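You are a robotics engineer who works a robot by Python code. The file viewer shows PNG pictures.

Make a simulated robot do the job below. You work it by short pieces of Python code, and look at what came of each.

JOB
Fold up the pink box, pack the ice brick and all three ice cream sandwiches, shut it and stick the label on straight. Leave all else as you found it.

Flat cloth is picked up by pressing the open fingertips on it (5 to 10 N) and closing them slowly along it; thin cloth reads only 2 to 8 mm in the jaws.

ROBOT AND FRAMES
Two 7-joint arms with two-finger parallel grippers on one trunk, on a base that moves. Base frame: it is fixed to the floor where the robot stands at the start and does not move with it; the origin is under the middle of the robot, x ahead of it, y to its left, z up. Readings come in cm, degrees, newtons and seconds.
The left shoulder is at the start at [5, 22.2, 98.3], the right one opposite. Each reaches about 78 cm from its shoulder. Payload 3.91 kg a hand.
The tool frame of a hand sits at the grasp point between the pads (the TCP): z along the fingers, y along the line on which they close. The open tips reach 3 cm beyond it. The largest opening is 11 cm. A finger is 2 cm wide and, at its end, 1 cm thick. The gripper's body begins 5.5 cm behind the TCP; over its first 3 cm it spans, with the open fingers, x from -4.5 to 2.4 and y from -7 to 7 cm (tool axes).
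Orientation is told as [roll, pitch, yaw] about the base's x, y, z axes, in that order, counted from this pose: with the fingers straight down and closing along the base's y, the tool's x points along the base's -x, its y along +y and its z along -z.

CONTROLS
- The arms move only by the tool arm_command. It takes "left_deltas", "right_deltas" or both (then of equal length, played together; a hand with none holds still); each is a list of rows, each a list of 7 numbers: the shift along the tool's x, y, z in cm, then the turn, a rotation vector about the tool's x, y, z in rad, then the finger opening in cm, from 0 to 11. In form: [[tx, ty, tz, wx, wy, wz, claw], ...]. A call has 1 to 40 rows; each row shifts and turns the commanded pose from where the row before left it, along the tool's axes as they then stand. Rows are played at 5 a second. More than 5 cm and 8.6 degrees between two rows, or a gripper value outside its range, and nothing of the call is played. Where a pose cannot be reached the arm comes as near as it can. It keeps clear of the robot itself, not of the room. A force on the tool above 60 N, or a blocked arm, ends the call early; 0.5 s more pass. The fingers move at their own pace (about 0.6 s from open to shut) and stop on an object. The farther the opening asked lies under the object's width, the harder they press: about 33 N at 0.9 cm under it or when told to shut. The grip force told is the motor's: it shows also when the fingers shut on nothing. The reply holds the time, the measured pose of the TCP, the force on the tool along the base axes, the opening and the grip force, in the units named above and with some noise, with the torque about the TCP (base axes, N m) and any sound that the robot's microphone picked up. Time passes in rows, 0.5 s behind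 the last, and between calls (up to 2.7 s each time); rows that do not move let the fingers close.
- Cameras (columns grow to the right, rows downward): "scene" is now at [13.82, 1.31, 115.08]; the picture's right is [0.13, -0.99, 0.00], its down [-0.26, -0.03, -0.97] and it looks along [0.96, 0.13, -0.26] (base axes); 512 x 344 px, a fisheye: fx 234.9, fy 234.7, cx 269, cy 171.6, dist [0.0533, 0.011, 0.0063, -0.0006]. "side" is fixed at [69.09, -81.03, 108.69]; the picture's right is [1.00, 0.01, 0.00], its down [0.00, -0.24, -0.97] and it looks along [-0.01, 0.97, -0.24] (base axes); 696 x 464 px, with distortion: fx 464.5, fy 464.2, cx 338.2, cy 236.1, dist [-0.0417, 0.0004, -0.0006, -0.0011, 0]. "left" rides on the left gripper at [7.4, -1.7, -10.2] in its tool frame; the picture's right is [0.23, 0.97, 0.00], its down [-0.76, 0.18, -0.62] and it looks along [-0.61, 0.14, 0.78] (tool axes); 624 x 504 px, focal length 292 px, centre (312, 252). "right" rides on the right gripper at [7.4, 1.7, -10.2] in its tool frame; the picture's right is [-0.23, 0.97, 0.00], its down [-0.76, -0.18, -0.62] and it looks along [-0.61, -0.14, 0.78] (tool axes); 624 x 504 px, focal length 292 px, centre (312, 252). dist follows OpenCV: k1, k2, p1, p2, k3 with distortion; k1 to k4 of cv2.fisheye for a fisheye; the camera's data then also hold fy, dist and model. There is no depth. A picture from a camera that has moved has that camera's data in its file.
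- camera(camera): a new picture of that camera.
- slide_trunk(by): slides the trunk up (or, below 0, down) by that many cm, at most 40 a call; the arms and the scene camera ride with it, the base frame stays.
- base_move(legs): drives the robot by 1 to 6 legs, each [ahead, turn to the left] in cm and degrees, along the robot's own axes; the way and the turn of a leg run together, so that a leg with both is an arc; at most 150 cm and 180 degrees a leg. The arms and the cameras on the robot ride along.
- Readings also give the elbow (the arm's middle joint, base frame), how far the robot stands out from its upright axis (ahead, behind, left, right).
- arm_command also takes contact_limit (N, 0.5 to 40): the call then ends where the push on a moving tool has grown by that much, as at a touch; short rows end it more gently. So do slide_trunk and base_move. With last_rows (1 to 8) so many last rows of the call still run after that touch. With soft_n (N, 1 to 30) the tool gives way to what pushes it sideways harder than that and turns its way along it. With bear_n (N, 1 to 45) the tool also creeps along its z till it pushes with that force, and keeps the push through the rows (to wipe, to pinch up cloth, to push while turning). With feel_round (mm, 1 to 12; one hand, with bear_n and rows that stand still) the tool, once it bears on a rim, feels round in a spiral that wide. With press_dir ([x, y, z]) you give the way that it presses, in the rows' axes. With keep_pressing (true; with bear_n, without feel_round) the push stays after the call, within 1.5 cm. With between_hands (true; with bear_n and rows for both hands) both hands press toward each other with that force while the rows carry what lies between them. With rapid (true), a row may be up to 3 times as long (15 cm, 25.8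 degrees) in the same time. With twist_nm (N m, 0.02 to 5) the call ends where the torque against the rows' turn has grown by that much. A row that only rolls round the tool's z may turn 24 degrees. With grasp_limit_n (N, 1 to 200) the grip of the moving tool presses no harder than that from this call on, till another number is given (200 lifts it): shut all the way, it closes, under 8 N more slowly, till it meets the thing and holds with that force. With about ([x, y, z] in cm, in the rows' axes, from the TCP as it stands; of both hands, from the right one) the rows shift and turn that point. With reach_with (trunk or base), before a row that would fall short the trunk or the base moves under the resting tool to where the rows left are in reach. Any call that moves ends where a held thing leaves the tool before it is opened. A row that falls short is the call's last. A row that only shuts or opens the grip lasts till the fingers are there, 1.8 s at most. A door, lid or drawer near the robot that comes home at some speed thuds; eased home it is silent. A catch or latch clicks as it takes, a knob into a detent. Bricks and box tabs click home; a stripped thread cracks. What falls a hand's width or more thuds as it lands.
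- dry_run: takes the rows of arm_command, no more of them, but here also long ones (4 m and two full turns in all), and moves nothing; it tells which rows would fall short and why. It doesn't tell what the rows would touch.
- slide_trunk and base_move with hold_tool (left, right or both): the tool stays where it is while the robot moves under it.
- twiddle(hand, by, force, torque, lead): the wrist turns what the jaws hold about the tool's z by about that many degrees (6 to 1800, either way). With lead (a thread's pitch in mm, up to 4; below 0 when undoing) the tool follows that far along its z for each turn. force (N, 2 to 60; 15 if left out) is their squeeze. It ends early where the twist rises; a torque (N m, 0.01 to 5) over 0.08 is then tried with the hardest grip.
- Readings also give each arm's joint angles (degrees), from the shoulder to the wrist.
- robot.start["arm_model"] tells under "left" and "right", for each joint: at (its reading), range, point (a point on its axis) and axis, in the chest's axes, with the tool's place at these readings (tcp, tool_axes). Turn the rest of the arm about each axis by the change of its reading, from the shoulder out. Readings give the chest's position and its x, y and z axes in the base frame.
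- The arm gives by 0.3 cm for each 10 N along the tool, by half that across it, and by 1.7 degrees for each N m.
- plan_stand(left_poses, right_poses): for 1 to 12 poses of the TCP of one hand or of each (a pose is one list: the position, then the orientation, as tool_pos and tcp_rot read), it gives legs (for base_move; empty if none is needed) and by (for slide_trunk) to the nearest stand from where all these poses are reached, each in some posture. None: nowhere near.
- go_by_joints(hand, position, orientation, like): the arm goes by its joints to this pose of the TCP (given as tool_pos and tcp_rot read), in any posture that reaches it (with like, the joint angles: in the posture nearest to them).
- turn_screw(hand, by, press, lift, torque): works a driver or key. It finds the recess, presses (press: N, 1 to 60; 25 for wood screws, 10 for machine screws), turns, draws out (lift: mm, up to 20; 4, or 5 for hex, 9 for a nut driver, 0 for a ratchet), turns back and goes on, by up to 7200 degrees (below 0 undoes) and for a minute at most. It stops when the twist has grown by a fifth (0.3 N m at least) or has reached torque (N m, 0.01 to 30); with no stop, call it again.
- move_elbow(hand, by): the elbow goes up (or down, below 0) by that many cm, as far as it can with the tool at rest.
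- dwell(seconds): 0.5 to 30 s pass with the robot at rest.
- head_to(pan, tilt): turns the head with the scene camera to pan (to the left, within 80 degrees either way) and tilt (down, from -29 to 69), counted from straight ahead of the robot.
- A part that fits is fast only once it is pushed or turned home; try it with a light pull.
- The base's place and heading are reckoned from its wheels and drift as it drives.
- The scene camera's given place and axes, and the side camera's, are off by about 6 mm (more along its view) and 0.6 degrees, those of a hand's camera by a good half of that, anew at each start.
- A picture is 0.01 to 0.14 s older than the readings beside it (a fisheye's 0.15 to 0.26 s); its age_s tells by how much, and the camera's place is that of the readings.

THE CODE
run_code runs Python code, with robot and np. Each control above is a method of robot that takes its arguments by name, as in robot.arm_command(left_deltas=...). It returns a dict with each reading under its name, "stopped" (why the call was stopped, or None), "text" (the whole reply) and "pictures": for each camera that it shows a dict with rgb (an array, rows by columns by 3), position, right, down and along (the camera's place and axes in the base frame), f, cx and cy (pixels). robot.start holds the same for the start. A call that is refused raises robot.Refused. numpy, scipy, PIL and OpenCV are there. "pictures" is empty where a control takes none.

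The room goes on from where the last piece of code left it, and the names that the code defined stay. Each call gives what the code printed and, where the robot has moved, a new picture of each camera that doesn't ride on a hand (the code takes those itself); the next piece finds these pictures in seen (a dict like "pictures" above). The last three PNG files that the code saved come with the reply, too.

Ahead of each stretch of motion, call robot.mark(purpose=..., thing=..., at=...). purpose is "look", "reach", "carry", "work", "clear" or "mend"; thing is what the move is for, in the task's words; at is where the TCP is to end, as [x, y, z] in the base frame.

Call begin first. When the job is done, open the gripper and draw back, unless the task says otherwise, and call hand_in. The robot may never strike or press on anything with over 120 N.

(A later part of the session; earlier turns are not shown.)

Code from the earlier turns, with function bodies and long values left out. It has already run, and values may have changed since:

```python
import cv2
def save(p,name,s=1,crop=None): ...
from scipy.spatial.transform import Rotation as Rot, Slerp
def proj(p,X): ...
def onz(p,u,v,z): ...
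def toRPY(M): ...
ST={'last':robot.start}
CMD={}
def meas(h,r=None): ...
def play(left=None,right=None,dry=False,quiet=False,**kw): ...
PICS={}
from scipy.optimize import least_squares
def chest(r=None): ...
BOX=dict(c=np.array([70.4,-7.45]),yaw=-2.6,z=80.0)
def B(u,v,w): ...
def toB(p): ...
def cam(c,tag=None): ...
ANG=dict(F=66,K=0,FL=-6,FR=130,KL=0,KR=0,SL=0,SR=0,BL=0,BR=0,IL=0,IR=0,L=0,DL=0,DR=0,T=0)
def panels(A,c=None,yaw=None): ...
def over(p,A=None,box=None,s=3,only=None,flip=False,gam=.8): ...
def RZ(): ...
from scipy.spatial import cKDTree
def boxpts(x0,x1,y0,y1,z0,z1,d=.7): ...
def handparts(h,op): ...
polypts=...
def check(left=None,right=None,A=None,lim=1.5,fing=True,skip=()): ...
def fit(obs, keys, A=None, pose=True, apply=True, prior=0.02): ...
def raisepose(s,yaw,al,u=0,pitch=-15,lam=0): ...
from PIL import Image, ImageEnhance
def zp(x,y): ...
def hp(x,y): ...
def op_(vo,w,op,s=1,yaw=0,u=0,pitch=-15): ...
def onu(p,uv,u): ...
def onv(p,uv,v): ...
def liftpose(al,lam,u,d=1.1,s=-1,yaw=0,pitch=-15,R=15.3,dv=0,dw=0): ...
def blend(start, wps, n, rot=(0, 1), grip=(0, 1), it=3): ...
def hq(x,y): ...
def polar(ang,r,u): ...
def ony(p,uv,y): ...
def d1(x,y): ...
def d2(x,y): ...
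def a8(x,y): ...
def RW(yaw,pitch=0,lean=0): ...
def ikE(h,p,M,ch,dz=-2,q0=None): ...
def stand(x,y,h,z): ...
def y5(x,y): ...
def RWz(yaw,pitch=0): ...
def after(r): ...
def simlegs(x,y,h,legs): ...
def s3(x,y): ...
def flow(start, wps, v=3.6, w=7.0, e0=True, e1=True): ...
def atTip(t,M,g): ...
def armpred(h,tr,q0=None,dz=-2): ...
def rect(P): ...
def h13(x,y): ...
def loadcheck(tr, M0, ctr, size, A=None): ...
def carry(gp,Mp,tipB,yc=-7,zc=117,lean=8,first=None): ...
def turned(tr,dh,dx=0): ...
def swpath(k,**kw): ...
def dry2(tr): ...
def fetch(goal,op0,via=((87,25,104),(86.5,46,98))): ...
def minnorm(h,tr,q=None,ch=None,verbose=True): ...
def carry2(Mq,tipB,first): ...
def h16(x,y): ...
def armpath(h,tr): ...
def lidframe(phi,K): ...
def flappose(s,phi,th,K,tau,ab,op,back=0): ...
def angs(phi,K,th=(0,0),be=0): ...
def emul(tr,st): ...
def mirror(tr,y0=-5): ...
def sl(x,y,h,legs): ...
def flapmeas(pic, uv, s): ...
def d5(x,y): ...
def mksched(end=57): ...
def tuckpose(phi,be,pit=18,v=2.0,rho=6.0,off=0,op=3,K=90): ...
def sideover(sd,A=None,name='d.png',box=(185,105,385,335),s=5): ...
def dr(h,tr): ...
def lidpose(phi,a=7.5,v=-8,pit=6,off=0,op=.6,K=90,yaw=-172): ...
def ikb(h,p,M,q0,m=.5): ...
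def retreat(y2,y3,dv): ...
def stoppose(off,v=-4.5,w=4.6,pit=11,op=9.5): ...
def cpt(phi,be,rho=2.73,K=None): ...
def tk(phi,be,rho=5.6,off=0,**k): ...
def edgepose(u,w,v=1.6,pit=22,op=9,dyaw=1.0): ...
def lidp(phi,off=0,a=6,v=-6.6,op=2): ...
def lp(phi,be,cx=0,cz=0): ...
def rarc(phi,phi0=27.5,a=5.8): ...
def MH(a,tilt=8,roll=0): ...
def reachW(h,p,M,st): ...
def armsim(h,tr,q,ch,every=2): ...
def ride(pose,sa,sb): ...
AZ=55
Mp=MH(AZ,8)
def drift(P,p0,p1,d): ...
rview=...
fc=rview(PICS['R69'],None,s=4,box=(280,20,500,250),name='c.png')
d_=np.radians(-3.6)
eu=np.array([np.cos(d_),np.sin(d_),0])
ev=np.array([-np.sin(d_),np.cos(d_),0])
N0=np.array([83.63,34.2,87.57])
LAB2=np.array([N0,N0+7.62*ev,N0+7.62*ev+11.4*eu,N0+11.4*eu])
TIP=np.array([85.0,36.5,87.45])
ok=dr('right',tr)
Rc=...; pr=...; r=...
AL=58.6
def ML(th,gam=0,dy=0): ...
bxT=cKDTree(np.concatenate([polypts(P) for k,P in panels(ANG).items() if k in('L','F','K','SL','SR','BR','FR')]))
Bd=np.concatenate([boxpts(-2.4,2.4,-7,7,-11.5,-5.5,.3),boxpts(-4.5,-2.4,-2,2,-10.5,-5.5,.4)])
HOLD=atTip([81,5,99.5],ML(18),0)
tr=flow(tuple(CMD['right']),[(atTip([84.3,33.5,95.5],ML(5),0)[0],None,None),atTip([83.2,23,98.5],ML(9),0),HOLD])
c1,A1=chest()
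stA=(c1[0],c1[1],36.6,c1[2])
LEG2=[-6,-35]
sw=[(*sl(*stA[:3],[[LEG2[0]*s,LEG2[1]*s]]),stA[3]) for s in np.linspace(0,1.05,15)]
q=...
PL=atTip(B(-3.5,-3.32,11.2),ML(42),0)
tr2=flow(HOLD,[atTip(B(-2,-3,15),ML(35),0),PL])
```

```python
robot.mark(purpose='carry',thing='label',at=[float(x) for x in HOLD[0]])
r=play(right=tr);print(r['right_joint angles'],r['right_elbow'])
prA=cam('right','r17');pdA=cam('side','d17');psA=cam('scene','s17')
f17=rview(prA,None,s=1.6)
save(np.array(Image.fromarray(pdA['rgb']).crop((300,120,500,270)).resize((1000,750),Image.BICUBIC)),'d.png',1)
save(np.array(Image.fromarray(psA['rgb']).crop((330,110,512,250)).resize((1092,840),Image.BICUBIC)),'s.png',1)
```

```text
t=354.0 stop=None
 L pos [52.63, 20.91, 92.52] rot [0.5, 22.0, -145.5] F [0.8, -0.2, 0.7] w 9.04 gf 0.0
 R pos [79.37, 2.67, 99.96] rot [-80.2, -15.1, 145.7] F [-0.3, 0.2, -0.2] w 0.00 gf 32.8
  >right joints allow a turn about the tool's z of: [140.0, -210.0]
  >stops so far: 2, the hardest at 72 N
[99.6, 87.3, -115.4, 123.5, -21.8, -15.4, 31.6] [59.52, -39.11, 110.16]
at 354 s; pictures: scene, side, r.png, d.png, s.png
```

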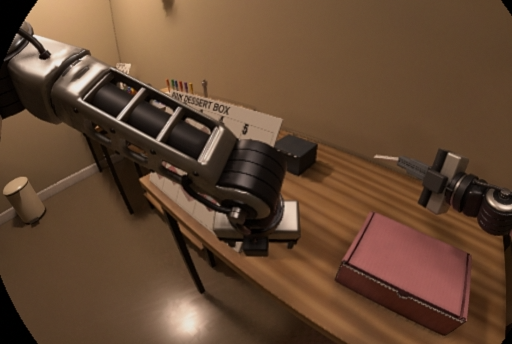

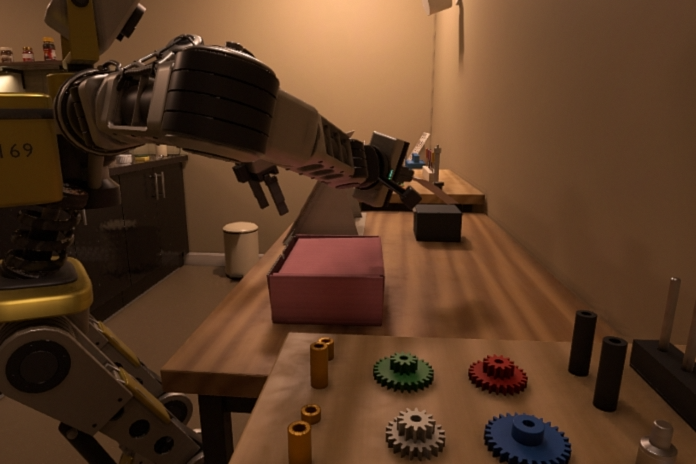

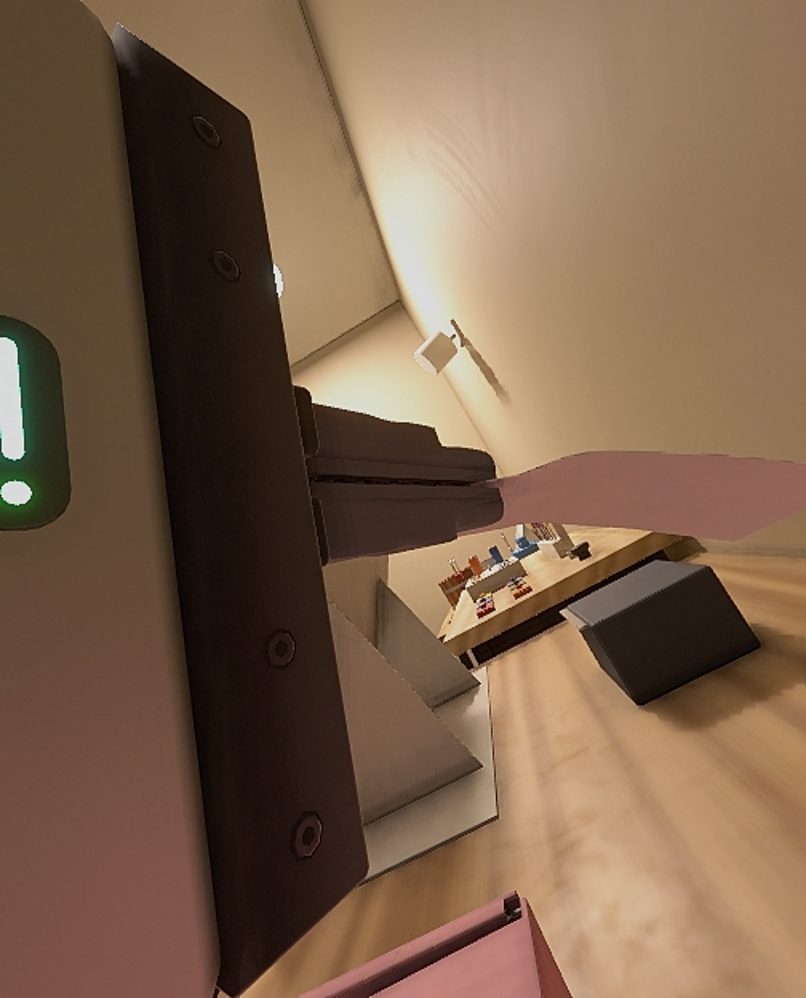

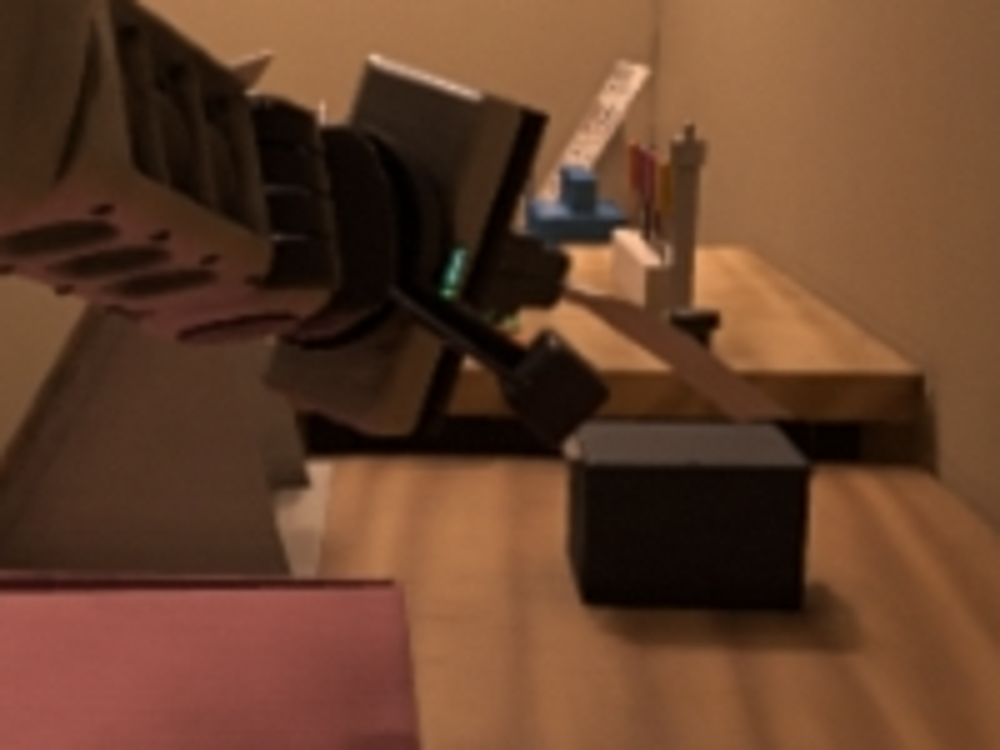

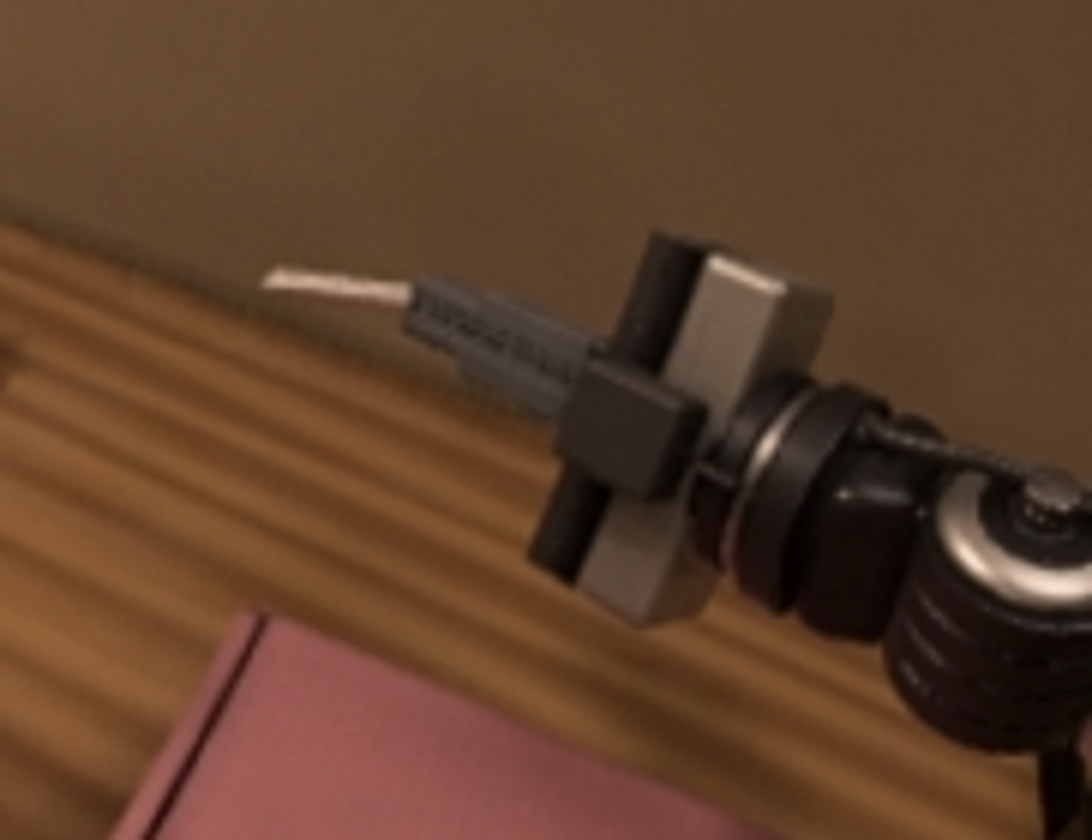

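```python
pre=meas('right');BOX1=dict(c=BOX['c'].copy(),yaw=BOX['yaw'])
robot.mark(purpose='carry',thing='label',at=[float(x) for x in PL[0]])
r=robot.base_move(legs=[LEG2],hold_tool='right');after(r)
print(r['right_joint angles'],r['right_elbow'],r['left_elbow'],CMD['right'][2])
pr=cam('right','r18');pl=cam('left','l18')
post=meas('right');dy=toRPY(post[1])[2]-toRPY(pre[1])[2];print(post[0]-pre[0],dy)
BOX['c']=drift(np.r_[BOX1['c'],0],pre[0][:2],post[0][:2],dy)[:2];BOX['yaw']=BOX1['yaw']+dy;print(BOX)
save(over(pl,s=1.6,only=['L','F'],flip=True),'l.png',1)
f18=rview(pr,[panels(ANG)['L']],s=1.6)
```

```text
t=359.8 stop=None
 L pos [55.12, -2.97, 92.63] rot [0.4, 21.9, 179.1] F [0.6, -0.3, 0.7] w 9.04 gf 0.0
 R pos [79.45, 2.15, 99.96] rot [-80.4, -15.0, 145.0] F [-0.2, -0.1, 0.0] w 0.00 gf 32.3
  >stops so far: 2, the hardest at 72 N
['trunk travel left (down, up): [-34.6, 13.6]', 'robot x, y, heading: [16.62, -4.12, 0.8]', 'stands out: [65.5, 29.3, 33.2, 37.4]', 'chest position: [16.57, -4.57, 110.43]']
[82.3, 21.1, -91.9, 72.3, -33.9, 5.6, 43.0] [50.31, -35.38, 106.62] [47.22, 22.36, 124.51] 0.0
[ 0.08 -0.52  0.  ] -0.6999999999999886
{'c': array([67.43, -5.04]), 'yaw': np.float64(-2.609976883648107), 'z': 80.0}
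code196:14: RuntimeWarning: invalid value encountered in cast
  uv=(proj(p,P)-box[:2]+.5)*s;cv2.polylines(im,[(uv*8).astype(np.int32)],True,(0,255,255),1,cv2.LINE_AA,3)
at 360 s; pictures: scene, side, l.png, r.png
```

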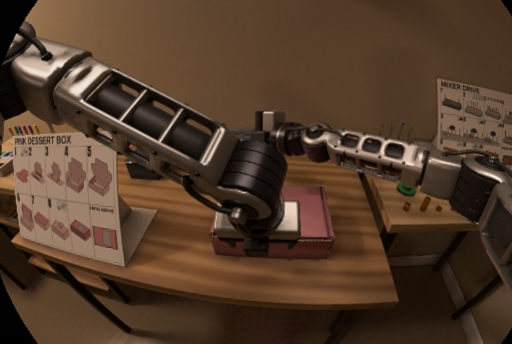

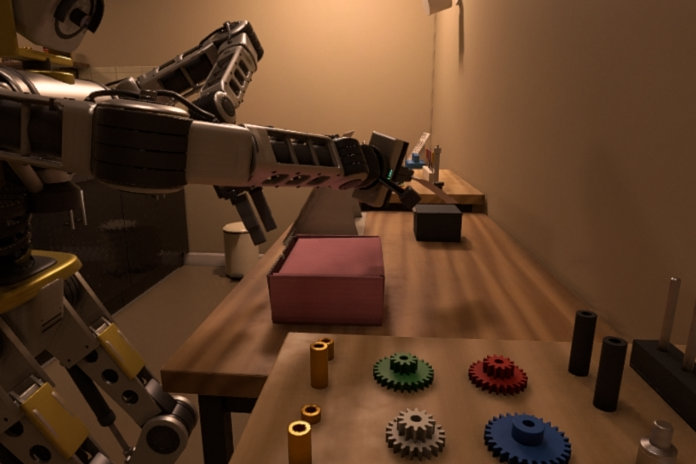

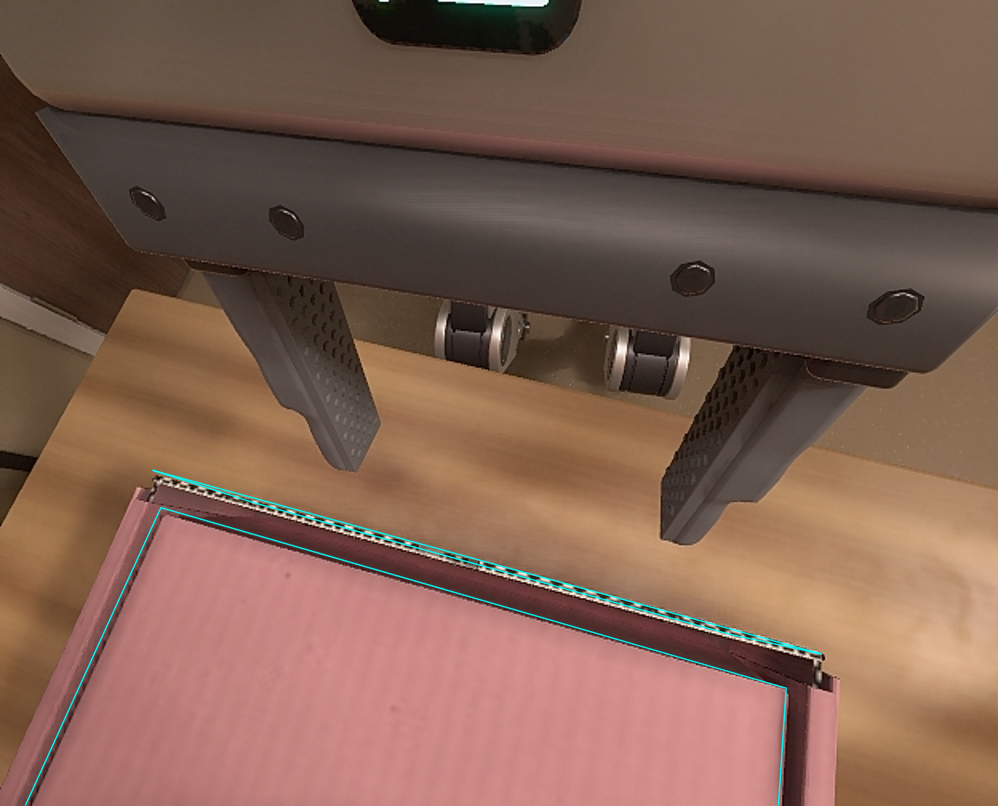

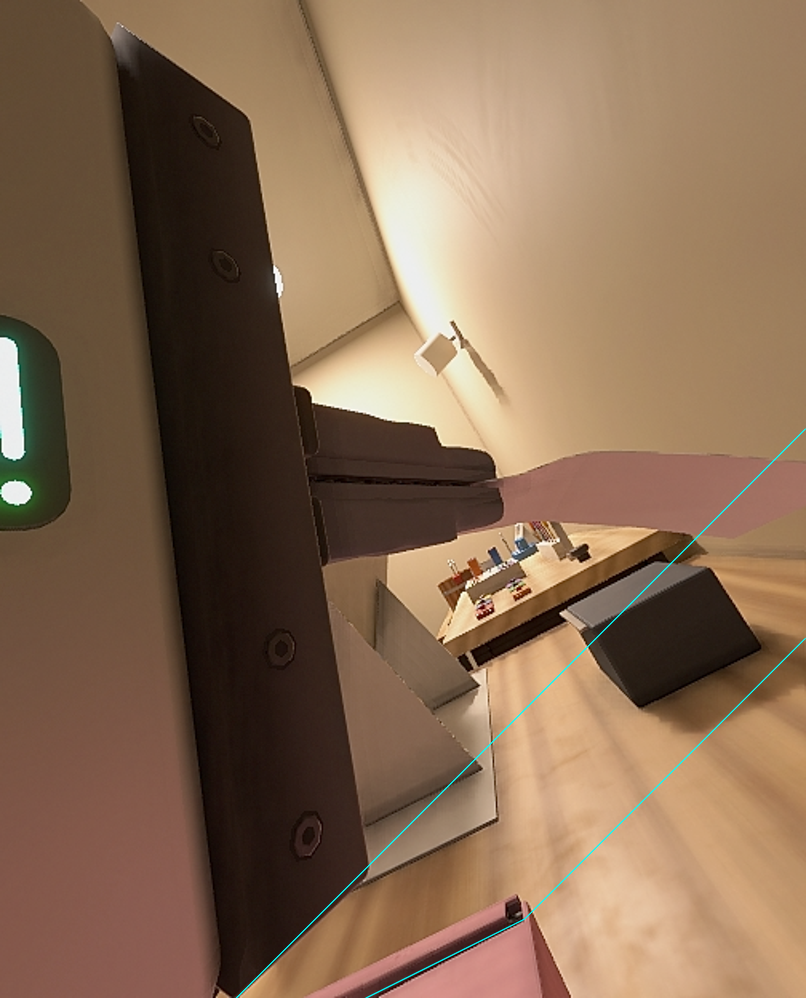

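```python
from scipy.optimize import minimize
LM=dict(s0=1.15,c0=2.34,d=0.,kap=1.,clamp=2.1);LL,LWd=11.4,7.62;NS=12
def rod(th,kap,clamp,h=None):
    # 2D shape from the near edge; th pitch (deg, far end down); h: height of the clamp's end above the lid
    ds=(LL-clamp)/NS
    def shape(x): a=np.radians(th)+np.cumsum(x);return np.c_[np.r_[0,np.cumsum(ds*np.cos(a))],np.r_[0,-np.cumsum(ds*np.sin(a))]]
    wt=np.r_[.5,np.ones(NS-1)]
    def E(x):
        P=shape(x);return .5*np.sum(x**2/wt)/ds*500*kap+ds*np.sum(.5*(P[1:,1]+P[:-1,1]))
    cons=[] if h is None else [dict(type='ineq',fun=lambda x:shape(x)[1:,1]+h)]
    x0=np.zeros(NS) if h is None else np.full(NS,-np.radians(th)/NS)
    s=minimize(E,x0,constraints=cons,method='SLSQP',options=dict(maxiter=300,ftol=1e-10));P=shape(s.x)
    return np.vstack([[-clamp*np.cos(np.radians(th)),clamp*np.sin(np.radians(th))],P])
def labpts(p,M,lm=None,zl=None):
    lm=lm or LM;a=np.radians(AL+lm['d']);el=M@[np.sin(a),0,np.cos(a)];ew=M@[-np.cos(a),0,np.sin(a)]
    N=p+3*M[:,2]-lm['s0']*el-lm['c0']*ew;C=N+lm['clamp']*el
    up=np.array([0,0,1.])-ew*ew[2];up/=np.linalg.norm(up);fw=np.cross(ew,up);th=np.degrees(np.arctan2(-el@up,el@fw))
    P=rod(th,lm['kap'],lm['clamp'],None if zl is None else C[2]+ew[2]*LWd/2-zl)
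    R_=C+P[:,:1]*fw+P[:,1:]*up;return R_,R_+LWd*ew
p,M=meas('right')
for kap in(.5,.65,.8,1.):
    R_,L_=labpts(p,M,dict(LM,kap=kap));print(kap,proj(pr,L_[-1]).round(1),f18(755,538).round(1),(R_[-1]-p-3*M[:,2]).round(2))
def poly(RL): return np.vstack([RL[0],RL[1][::-1]])
f18=rview(pr,[poly(labpts(p,M,dict(LM,kap=.65)))],s=3.2,box=(250,0,400,260))
```

```text
0.5 [[332.   47.3]] [335.8  31.4] [ 8.25 -2.69 -5.75]
0.65 [[322.9  46.6]] [335.8  31.4] [ 8.6  -2.7  -5.28]
0.8 [[316.7  46.5]] [335.8  31.4] [ 8.81 -2.71 -4.95]
1.0 [[311.   46.7]] [335.8  31.4] [ 9.   -2.72 -4.63]
at 360 s; pictures: r.png
```

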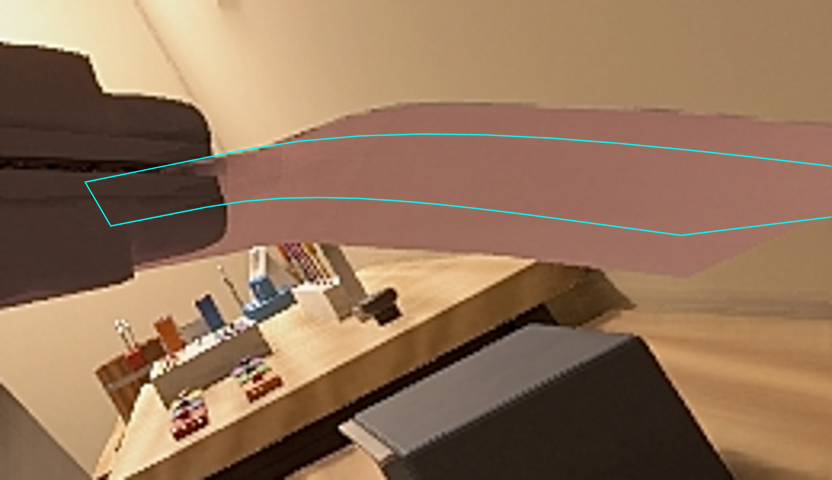

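```python
def rod2(th,kap,Lr,h=None,n=14):
    ds=Lr/n;sm=(np.arange(n)+.5)*ds;wid=np.clip(np.minimum(8.9,(Lr-sm)*2.25+.3),.3,9)   # width of the sheet across the fold direction
    wj=np.clip(np.minimum(8.9,(Lr-sm+ds/2)*2.25+.3),.3,9);wt=np.r_[.5,np.ones(n-1)]
    def shape(x): a=np.radians(th)+np.cumsum(x);return np.c_[np.r_[0,np.cumsum(ds*np.cos(a))],np.r_[0,-np.cumsum(ds*np.sin(a))]]
    def E(x): P=shape(x);return (.5*np.sum(wj*x**2/wt)/ds*500*kap+ds*np.sum(wid*.5*(P[1:,1]+P[:-1,1])))/9
    cons=[] if h is None else [dict(type='ineq',fun=lambda x:shape(x)[1:,1]+h)]
    s=minimize(E,np.zeros(n) if h is None else np.full(n,-np.radians(th)/n),constraints=cons,method='SLSQP',options=dict(maxiter=400,ftol=1e-10));return np.arange(n+1)*ds,shape(s.x)
LM=dict(s0=1.15,c0=2.34,d=0.,kap=.2)
def outline(n=10):
    t=np.linspace(0,1,n,endpoint=False);return np.vstack([np.c_[t*LL,0*t],np.c_[LL+0*t,t*LWd],np.c_[LL-t*LL,LWd+0*t],np.c_[0*t,LWd-t*LWd]])
def sheet(p,M,Q=None,lm=None,zl=None):
    lm=lm or LM;Q=outline() if Q is None else np.array(Q,float);a=np.radians(AL+lm['d']);ds_,dc=Q[:,0]-lm['s0'],Q[:,1]-lm['c0']
    zz=ds_*np.cos(a)+dc*np.sin(a);xx=ds_*np.sin(a)-dc*np.cos(a);Lr=(LL-lm['s0'])*np.cos(a)+(LWd-lm['c0'])*np.sin(a)
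    T_=p+3*M[:,2];th=np.degrees(np.arctan2(-M[2,2],-M[2,1]));s,P=rod2(th,lm['kap'],Lr,None if zl is None else T_[2]-zl)
    c_,s_=np.cos(np.radians(th)),np.sin(np.radians(th));al=P[:,0]*c_-P[:,1]*s_;dn=-P[:,0]*s_-P[:,1]*c_
    A_=np.where(zz>0,np.interp(zz,s,al),zz);D_=np.where(zz>0,np.interp(zz,s,dn),0)
    return T_+xx[:,None]*M[:,0]+A_[:,None]*M[:,2]+D_[:,None]*M[:,1]
p,M=meas('right');f18=rview(pr,None,s=3.2,box=(250,0,400,260));tgt=f18(690,276)
for kap in(.08,.12,.16,.2,.3):
    W=sheet(p,M,[[LL,LWd]],dict(LM,kap=kap));print(kap,proj(pr,W).round(1),tgt.round(1),((W[0]-p-3*M[:,2])@M).round(2))
f18=rview(pr,[sheet(p,M,lm=dict(LM,kap=.16))],s=3.2,box=(250,0,400,260))
```

```text
0.08 [[420.5  18.2]] [335.8  43.9] [6.   7.36 6.  ]
0.12 [[397.3  23. ]] [335.8  43.9] [6.   6.46 7.07]
0.16 [[380.3  26.8]] [335.8  43.9] [6.   5.68 7.79]
0.2 [[367.4  29.7]] [335.8  43.9] [6.   5.03 8.28]
0.3 [[345.9  34.9]] [335.8  43.9] [6.   3.84 8.97]
at 360 s; pictures: r.png
```

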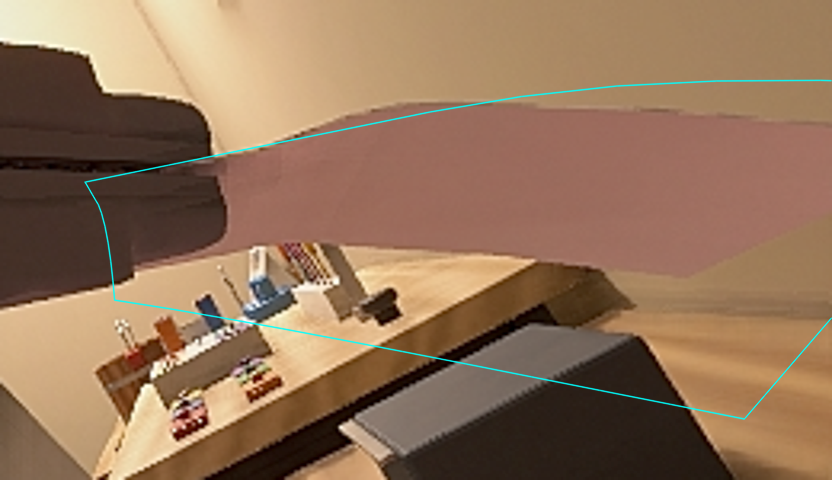

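```python
obs=[(pl,h16(165,515),'L',1),(pl,h16(786,688),'L',2),(pl,h16(42,795),'L',0,1),(pl,h16(779,795),'L',2,3),(pl,h16(480,602),'L',1,2)]
fit(obs,[],prior=.05);print(BOX)
LM['kap']=.38
WL=7.42   # lid top near the label's place
def RP(t,h,fs,du=0,dv=0,dy=0,g=0):
    a=np.radians(AL+dy);return atTip(B(-5.7+LM['s0']+fs*np.cos(a)+du,-1.85-LWd/2+LM['c0']+fs*np.sin(a)+dv,WL+h),RZ()@MH(AL+dy,t),g)
def LP(u,v,w,pit=8,op=3.5,yaw=180): return atTip(B(u,v,w),RZ()@RW(yaw,pit),op)
HOV=RP(20,7.4,1.7)
tr=flow(tuple(CMD['right']),[(atTip(B(4,2,17.5),HOV[1],0)[0],None,None),HOV],v=3.2)
tl=flow(tuple(CMD['left']),[LP(-11,3.5,14,20,7),LP(-8.5,5.5,18.5,17,4.5),LP(-2,4.5,19.5,12,3.5),LP(4.2,-.5,15.8)],v=3.0)
tl=[tuple(CMD['left'])]*1+tl
print(len(tr),len(tl));check(left=tl,right=tr,lim=2)
for i in range(len(tl)):
    p,M,g_=tl[i];W=np.concatenate([v@M.T+p for v in handparts('left',g_).values()]);q_=tr[min(i,len(tr)-1)]
    Q=np.array([[a,b] for a in np.linspace(0,LL,12) for b in np.linspace(0,LWd,8)]);S_=sheet(q_[0],q_[1],Q)
    WR=np.concatenate([v@q_[1].T+q_[0] for v in handparts('right',0).values()])
    print(i,'left-label',round(float(cKDTree(W).query(S_)[0].min()),1),'left-right',round(float(cKDTree(W).query(WR)[0].min()),1),'label low',round(S_[:,2].min()-80,1))
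print([toB(x).round(1) for x in sheet(HOV[0],HOV[1],[[0,0],[LL,0],[LL,LWd],[0,LWd]])])
q=armsim('right',tr+flow(HOV,[RP(30,3.8,.9),RP(40,1.7,.4)]),np.array(ST['last']['right_joint angles']),chest(),every=3)
armpath('left',tl)
play(left=tl,right=tr,dry=True)
```

```text
fit [67.52 -4.94 -1.95] res [ 3.5  0.5 -0.9  0.2  2.1  1.  -0.4]
{'c': array([67.52, -4.94]), 'yaw': -1.9456191316451685, 'z': 80.0}
10 13
near: {}
0 left-label 18.4 left-right 7.6 label low 13.4
1 left-label 17.4 left-right 7.6 label low 13.2
2 left-label 16.2 left-right 7.5 label low 13.0
3 left-label 15.2 left-right 7.9 label low 12.5
4 left-label 13.1 left-right 7.0 label low 12.0
5 left-label 9.4 left-right 5.9 label low 11.4
6 left-label 5.2 left-right 3.4 label low 10.5
7 left-label 4.3 left-right 3.5 label low 9.7
8 left-label 5.0 left-right 4.2 label low 9.1
9 left-label 4.5 left-right 4.4 label low 8.9
10 left-label 3.2 left-right 4.4 label low 8.9
11 left-label 2.3 left-right 4.8 label low 8.9
12 left-label 1.9 left-right 5.1 label low 8.9
[array([-4.7, -4.1, 15.7]), array([ 6.3, -4.6, 13.1]), array([5.5, 1.7, 8.9]), array([-5.1,  2.9, 12.8])]
0 [ 83.  22. -93.  74. -34.   5.  43.] [ 50. -36. 107.] card 42.2 box 15.8 err 0.4
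3 [  92.   34. -105.   93.  -34.   -2.   45.] [ 48. -42. 111.] card 46.9 box 16.4 err 0.6
6 [ 104.   44. -122.  113.  -33.  -11.   41.] [ 44. -46. 115.] card 51.9 box 16.7 err 0.3
9 [ 110.   47. -131.  122.  -32.  -17.   37.] [ 43. -47. 116.] card 54.0 box 17.7 err 0.5
12 [ 117.   40. -141.  121.  -24.  -15.   36.] [ 44. -44. 120.] card 53.3 box 17.1 err 0.5
15 [ 124.   30. -145.  119.  -14.  -11.   35.] [ 45. -40. 124.] card 51.1 box 18.0 err 2.2
arm: card 26.6 lid 26.2 elbow z [124. 126. 126. 123. 120.]
every row is in reach
at 360 s; pictures: scene, side
```

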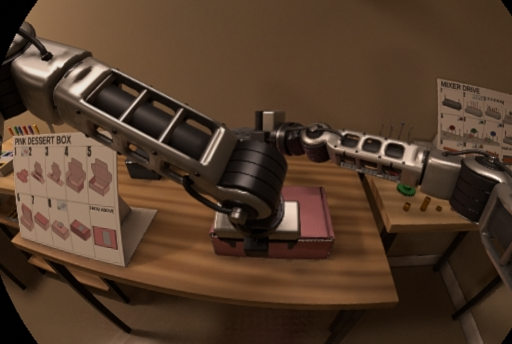

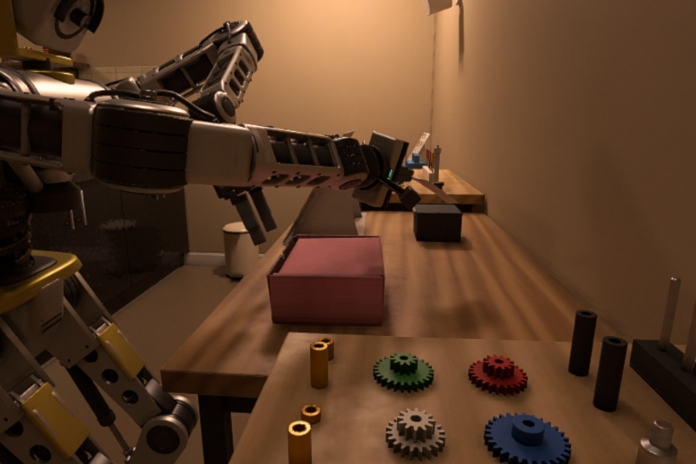

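```python
tl=[tuple(CMD['left'])]+flow(tuple(CMD['left']),[LP(-11,4.2,14,20,7),LP(-8.3,6.5,18.5,17,4.5),LP(-1.5,5,19.5,12,3.5),LP(4.2,-.3,16)],v=3.0)
check(left=tl,right=tr,lim=2)
robot.mark(purpose='carry',thing='label',at=[float(x) for x in HOV[0]])
r=play(left=tl,right=tr);print(r['right_joint angles'],r['right_elbow'])
pl=cam('left','l19');pr=cam('right','r19');pd=cam('side','d19')
def lview(p,pts=None,s=1.6,box=None,name='l.png',gam=.8):
    box=box or (0,0,624,504)
    im=np.array(Image.fromarray(p['rgb']).crop(box).resize((int((box[2]-box[0])*s),int((box[3]-box[1])*s)),Image.BICUBIC));im=(255*(im/255.)**gam).astype(np.uint8)
    for P in (pts or []):
        uv=(proj(p,P)-box[:2]+.5)*s;uv=uv[np.isfinite(uv).all(1)];cv2.polylines(im,[(uv*8).astype(np.int32)],True,(0,255,255),1,cv2.LINE_AA,3)
    save(np.ascontiguousarray(im[::-1,::-1]),name,1);H_,W_=im.shape[:2]
    return lambda x,y: np.array([(W_-x)/s-.5+box[0],(H_-y)/s-.5+box[1]])
S_=sheet(*meas('right'))
fl=lview(pl,[S_,panels(ANG)['L']]);fr=rview(pr,[S_])
save(np.array(Image.fromarray(pd['rgb']).crop((225,155,425,335)).resize((1000,900),Image.BICUBIC)),'d.png',1)
```

```text
near: {}
t=362.8 stop=None
 L pos [71.16, -5.41, 98.82] rot [0.1, 8.0, 177.8] F [0.2, -0.3, -0.3] w 3.46 gf 0.2
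 R pos [62.17, -9.0, 95.88] rot [-69.8, -0.2, 146.7] F [-0.2, -0.5, -0.3] w 0.00 gf 32.8
  >left joints allow a turn about the tool's z of: [220.0, -130.0]
  >right joints allow a turn about the tool's z of: [290.0, -230.0]
  >stops so far: 2, the hardest at 72 N
[109.2, 47.8, -130.1, 122.7, -29.6, -16.1, 33.3] [42.65, -47.46, 116.28]
at 363 s; pictures: scene, side, l.png, r.png, d.png
```

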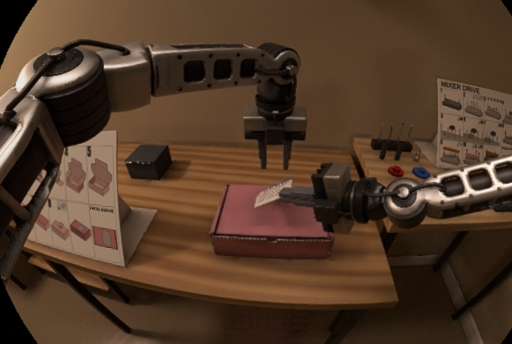

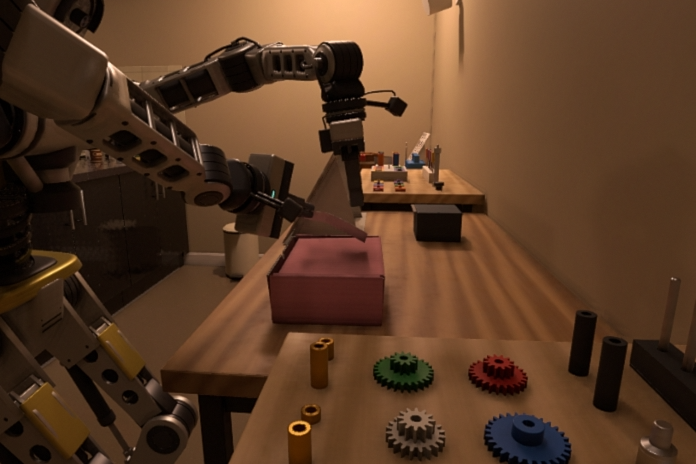

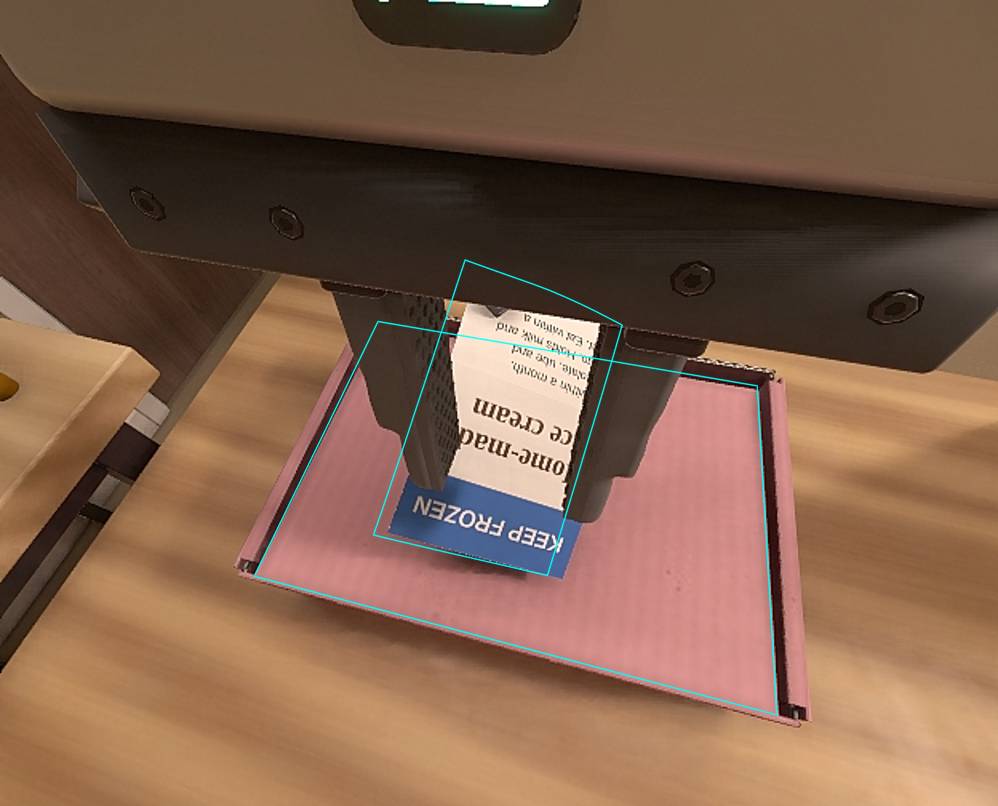

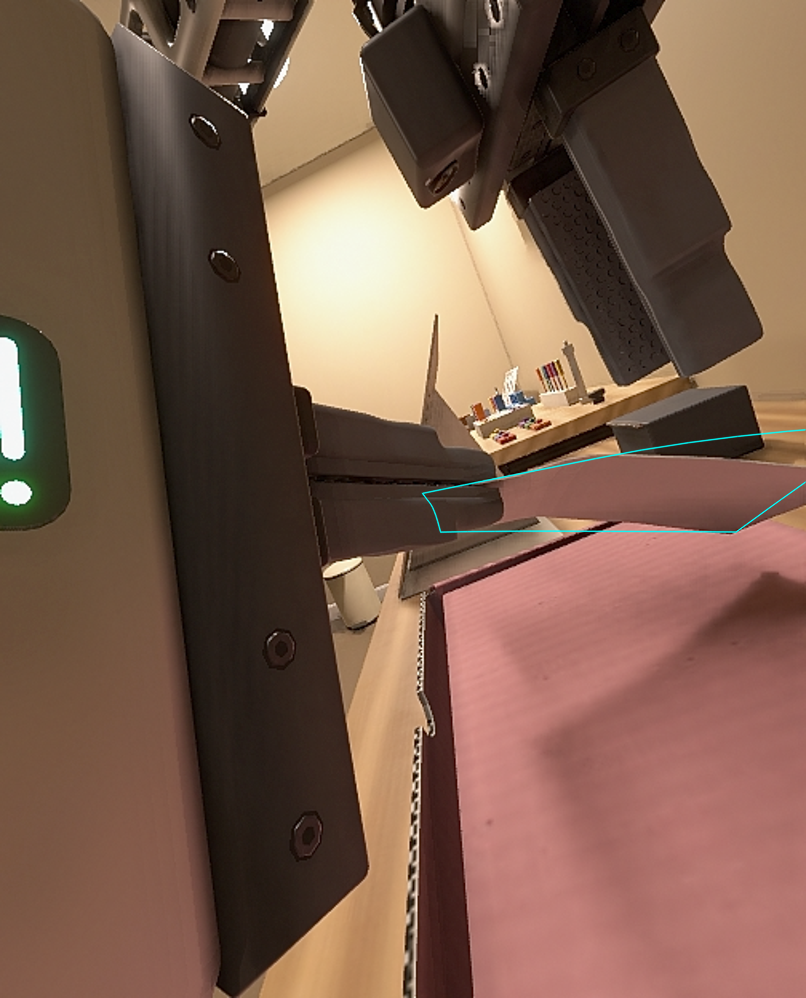

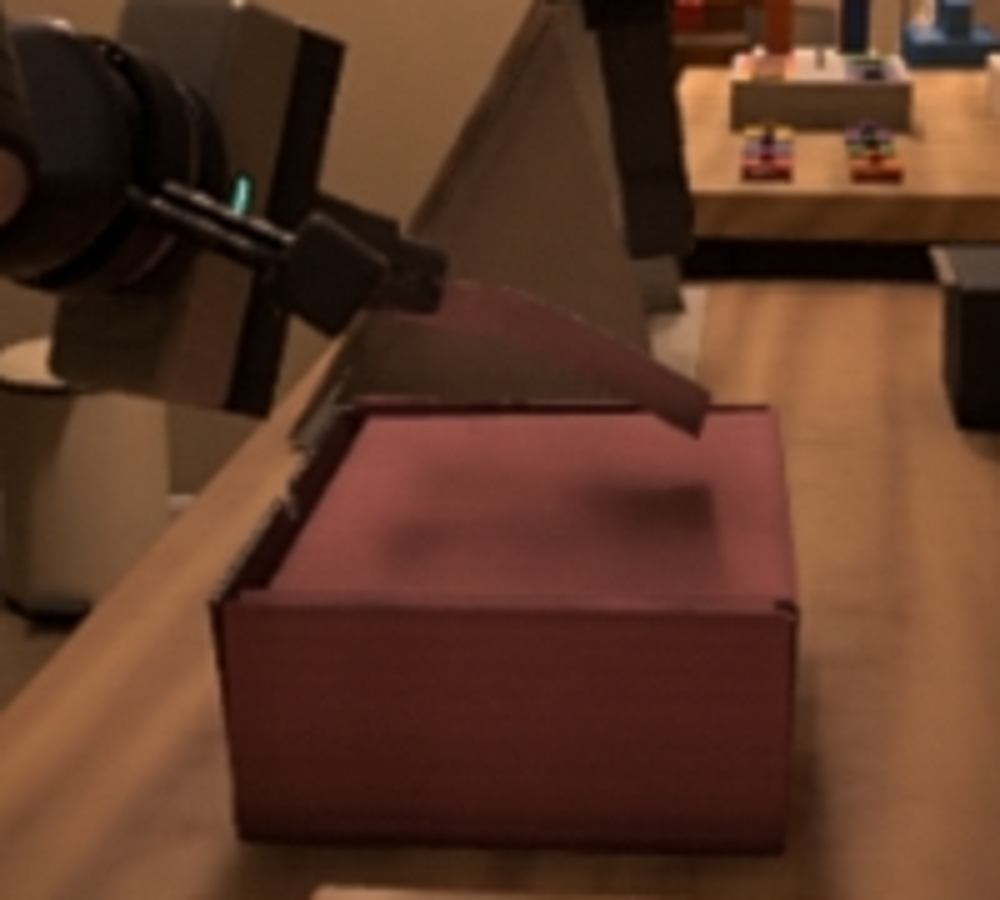

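```python
fl=lview(pl,None,s=4.5,box=(240,125,400,330),name='l.png')
fr=rview(pr,None,s=4,box=(255,0,365,260),name='r.png',gam=.6)
ps=cam('scene','s19')
save((255*(np.array(Image.fromarray(ps['rgb']).crop((240,165,330,225)).resize((1080,720),Image.BICUBIC))/255.)**.8).astype(np.uint8),'s.png',1)
```

```text
at 363 s; pictures: l.png, r.png, s.png
```

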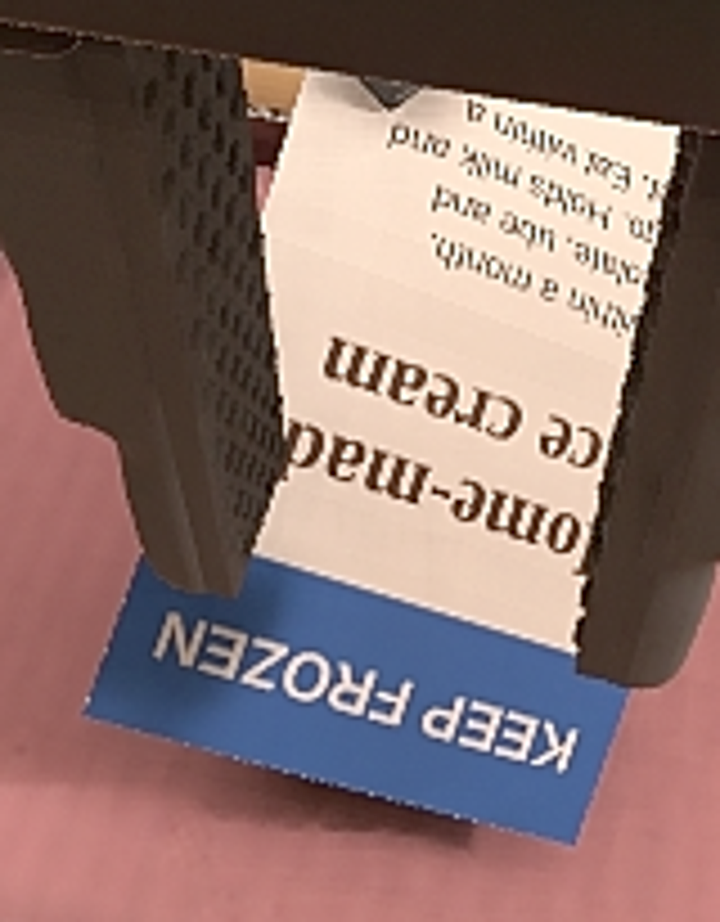

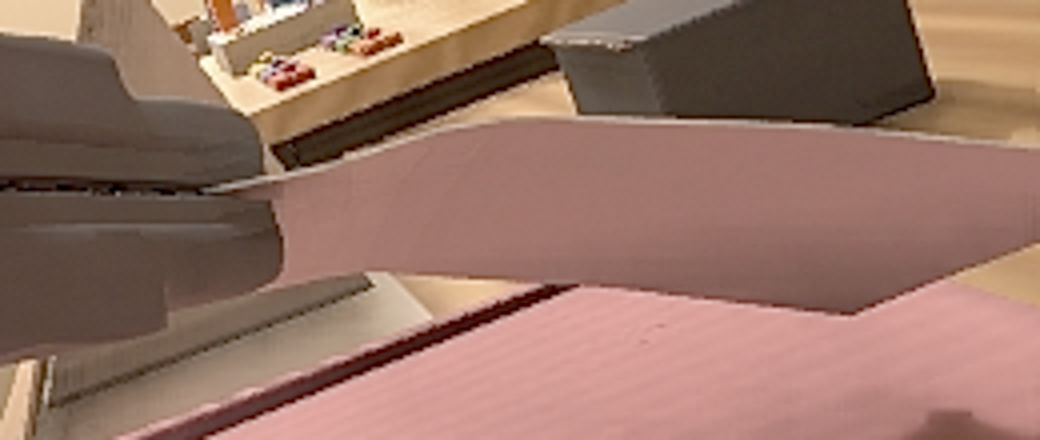

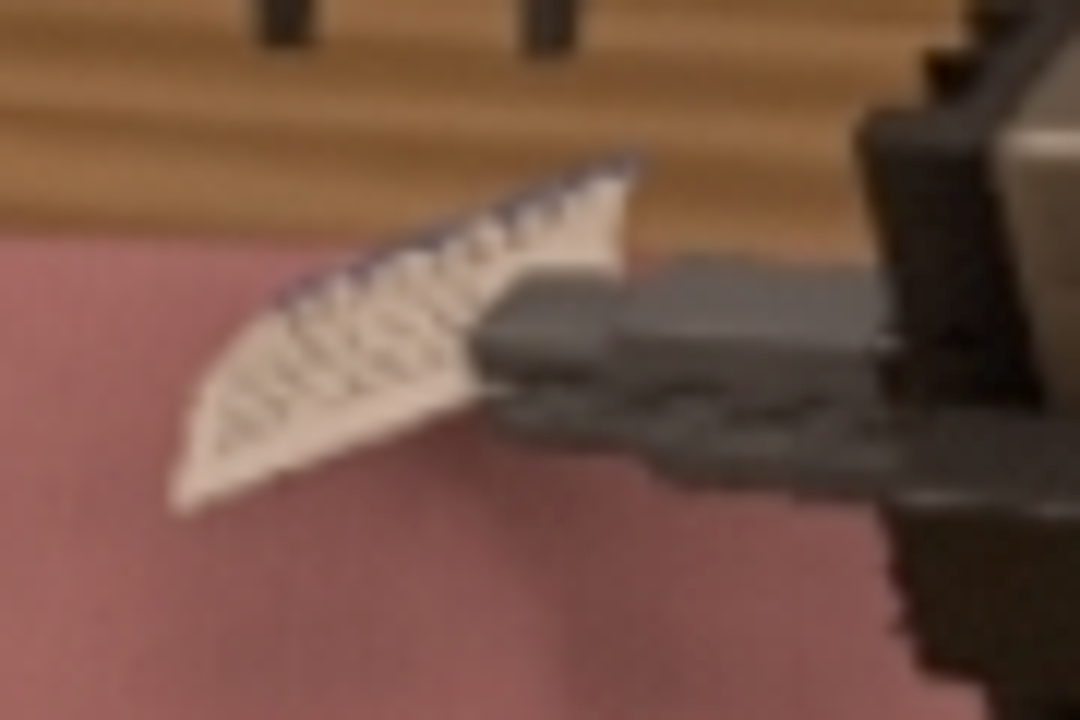

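```python
pc=PICS['R69'];Qc=np.array([onz(pc,*fc(*q),87.57) for q in[(84,362),(248,70),(836,451),(554,770),(420,652),(666,342)]])
SB=.5*(np.linalg.norm(Qc[4]-Qc[0])+np.linalg.norm(Qc[5]-Qc[1]));print('blue from',SB)
obs=[(pl,h16(255,577),'L',0),(pl,h16(778,716),'L',3),(pl,h16(757,386),'L',2),(pl,h16(340,390),'L',0,1),(pl,h16(690,378),'L',1,2),(pl,h16(500,641),'L',0,3)]
fit(obs,[],prior=.02);print(BOX)
def chain(x,n=24):
    # x: N(3) in tool frame from the tip, rotvec(3) of the first strip from the jaw plane, bends(4), twist(2)
    a=np.radians(AL);F0=np.array([[np.sin(a),0,np.cos(a)],[-np.cos(a),0,np.sin(a)],[0,-1,0]]).T
    F=F0@Rot.from_rotvec(np.radians(x[3:6])).as_matrix();C=F0@x[:3]+F[:,1]*LWd/2;ds=LL/n;Cs=[C];Ws=[F[:,1]]
    for i in range(n):
        s=(i+.5)*ds;k=np.interp(s,[1,2.5,4.5,7,LL],np.r_[x[6:10],0]);tw=np.interp(s,[1,3,7],np.r_[x[10:12],0])
        F=F@Rot.from_rotvec(np.radians([tw*ds,k*ds,0])).as_matrix();C=C+F[:,0]*ds;Cs.append(C);Ws.append(F[:,1])
    return np.array(Cs),np.array(Ws)
def edges(x,p,M):
    C,W=chain(x);T_=p+3*M[:,2];return (C-W*LWd/2)@M.T+T_,(C+W*LWd/2)@M.T+T_
def dline(pic,uv,P):
    U=proj(pic,P);a,b=U[:-1],U[1:];d=b-a;t=np.clip(((uv-a)*d).sum(1)/(d*d).sum(1),0,1);e=uv-(a+t[:,None]*d);i=np.argmin((e*e).sum(1))
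    return (d[i,0]*e[i,1]-d[i,1]*e[i,0])/np.linalg.norm(d[i])
pR,MR=meas('right');x0=np.r_[-1.15,-2.34,0,0,0,0,0,3,3,1,0,0]
def res(x,tw=1.):
    R_,L_=edges(x,pR,MR);k=SB/LL*24;i=int(k);fb=k-i;bl=np.array([R_[i]*(1-fb)+R_[i+1]*fb,L_[i]*(1-fb)+L_[i+1]*fb]);o=[]
    o+=list(proj(pl,R_[-1])[0]-fl(83,716))+list(proj(pl,L_[-1])[0]-fl(578,847))+list(proj(pr,L_[-1])[0]-fr(855,316))
    o+=[dline(pl,fl(*q),R_) for q in[(308,72),(268,205),(140,555)]]+[dline(pl,fl(630,692),L_)]+[dline(pl,fl(*q),bl) for q in[(258,553),(575,648)]]
    o+=[dline(pr,fr(*q),R_) for q in[(220,190),(280,178),(400,143),(500,119),(700,119),(1030,146)]]+[dline(pr,fr(*q),L_) for q in[(170,318),(290,283),(370,272),(600,286)]]+[dline(pr,fr(1030,245),np.array([R_[-1],L_[-1]]))]
    return np.r_[o,(x-x0)*np.array([1,1,1,.02,.02,.02,.05,.05,.05,.05,tw,tw])]
for tw in(10,.1):
    s=least_squares(lambda x:res(x,tw),x0);print(tw,s.x.round(2),np.abs(s.fun[:-12]).mean().round(2),s.fun[:-12].round(1))
    R_,L_=edges(s.x,pR,MR);print([toB(q).round(2) for q in(R_[0],L_[0],R_[-1],L_[-1])])
XF=s.x
fl2=lview(pl,[np.vstack([R_,L_[::-1]]),panels(ANG)['L']],name='l.png');fr2=rview(pr,[np.vstack([R_,L_[::-1]])],s=4,box=(255,0,365,260),name='r.png',gam=.6)
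```

```text
blue from 8.66724873112215
fit [67.52 -4.97 -1.89] res [ 0.3 -0.2  0.5  0.3 -0.3 -0.3 -2.8  1.7 -0.6]
{'c': array([67.52, -4.97]), 'yaw': -1.8870978776211167, 'z': 80.0}
10 [-1.09 -1.72  0.1  -8.15  9.71 -0.83 -7.16 -2.91 10.95  0.66 -0.01 -0.12] 0.75 [ 0.6  0.5  1.  -0.4 -1.1  2.6 -0.1 -0.3 -0.   0.5 -0.7 -2.   0.   0.9  1.  -0.1 -0.5 -1.  -0.2 -2.3 -0.2  1.1  0.2]
[array([-4.76, -3.39, 15.64]), array([-5.15,  3.51, 12.41]), array([ 5.79, -4.54, 11.92]), array([5.39, 2.33, 8.65])]
0.1 [-1.11 -1.68  0.14 -9.55 -3.47 -0.01  1.48 -2.74 10.24  0.26  1.92 -1.25] 0.41 [ 0.5  0.4  1.4 -0.2 -0.2  2.4  0.2  0.   0.2 -0.1 -0.6 -1.9 -0.  -0.1  0.3 -0.3  0.  -0.   0.  -0.1  0.1 -0.3 -0.2]
[array([-4.77, -3.34, 15.67]), array([-5.17,  3.47, 12.28]), array([ 5.81, -4.51, 11.98]), array([5.37, 2.3 , 8.6 ])]
at 363 s; pictures: l.png, r.png
```

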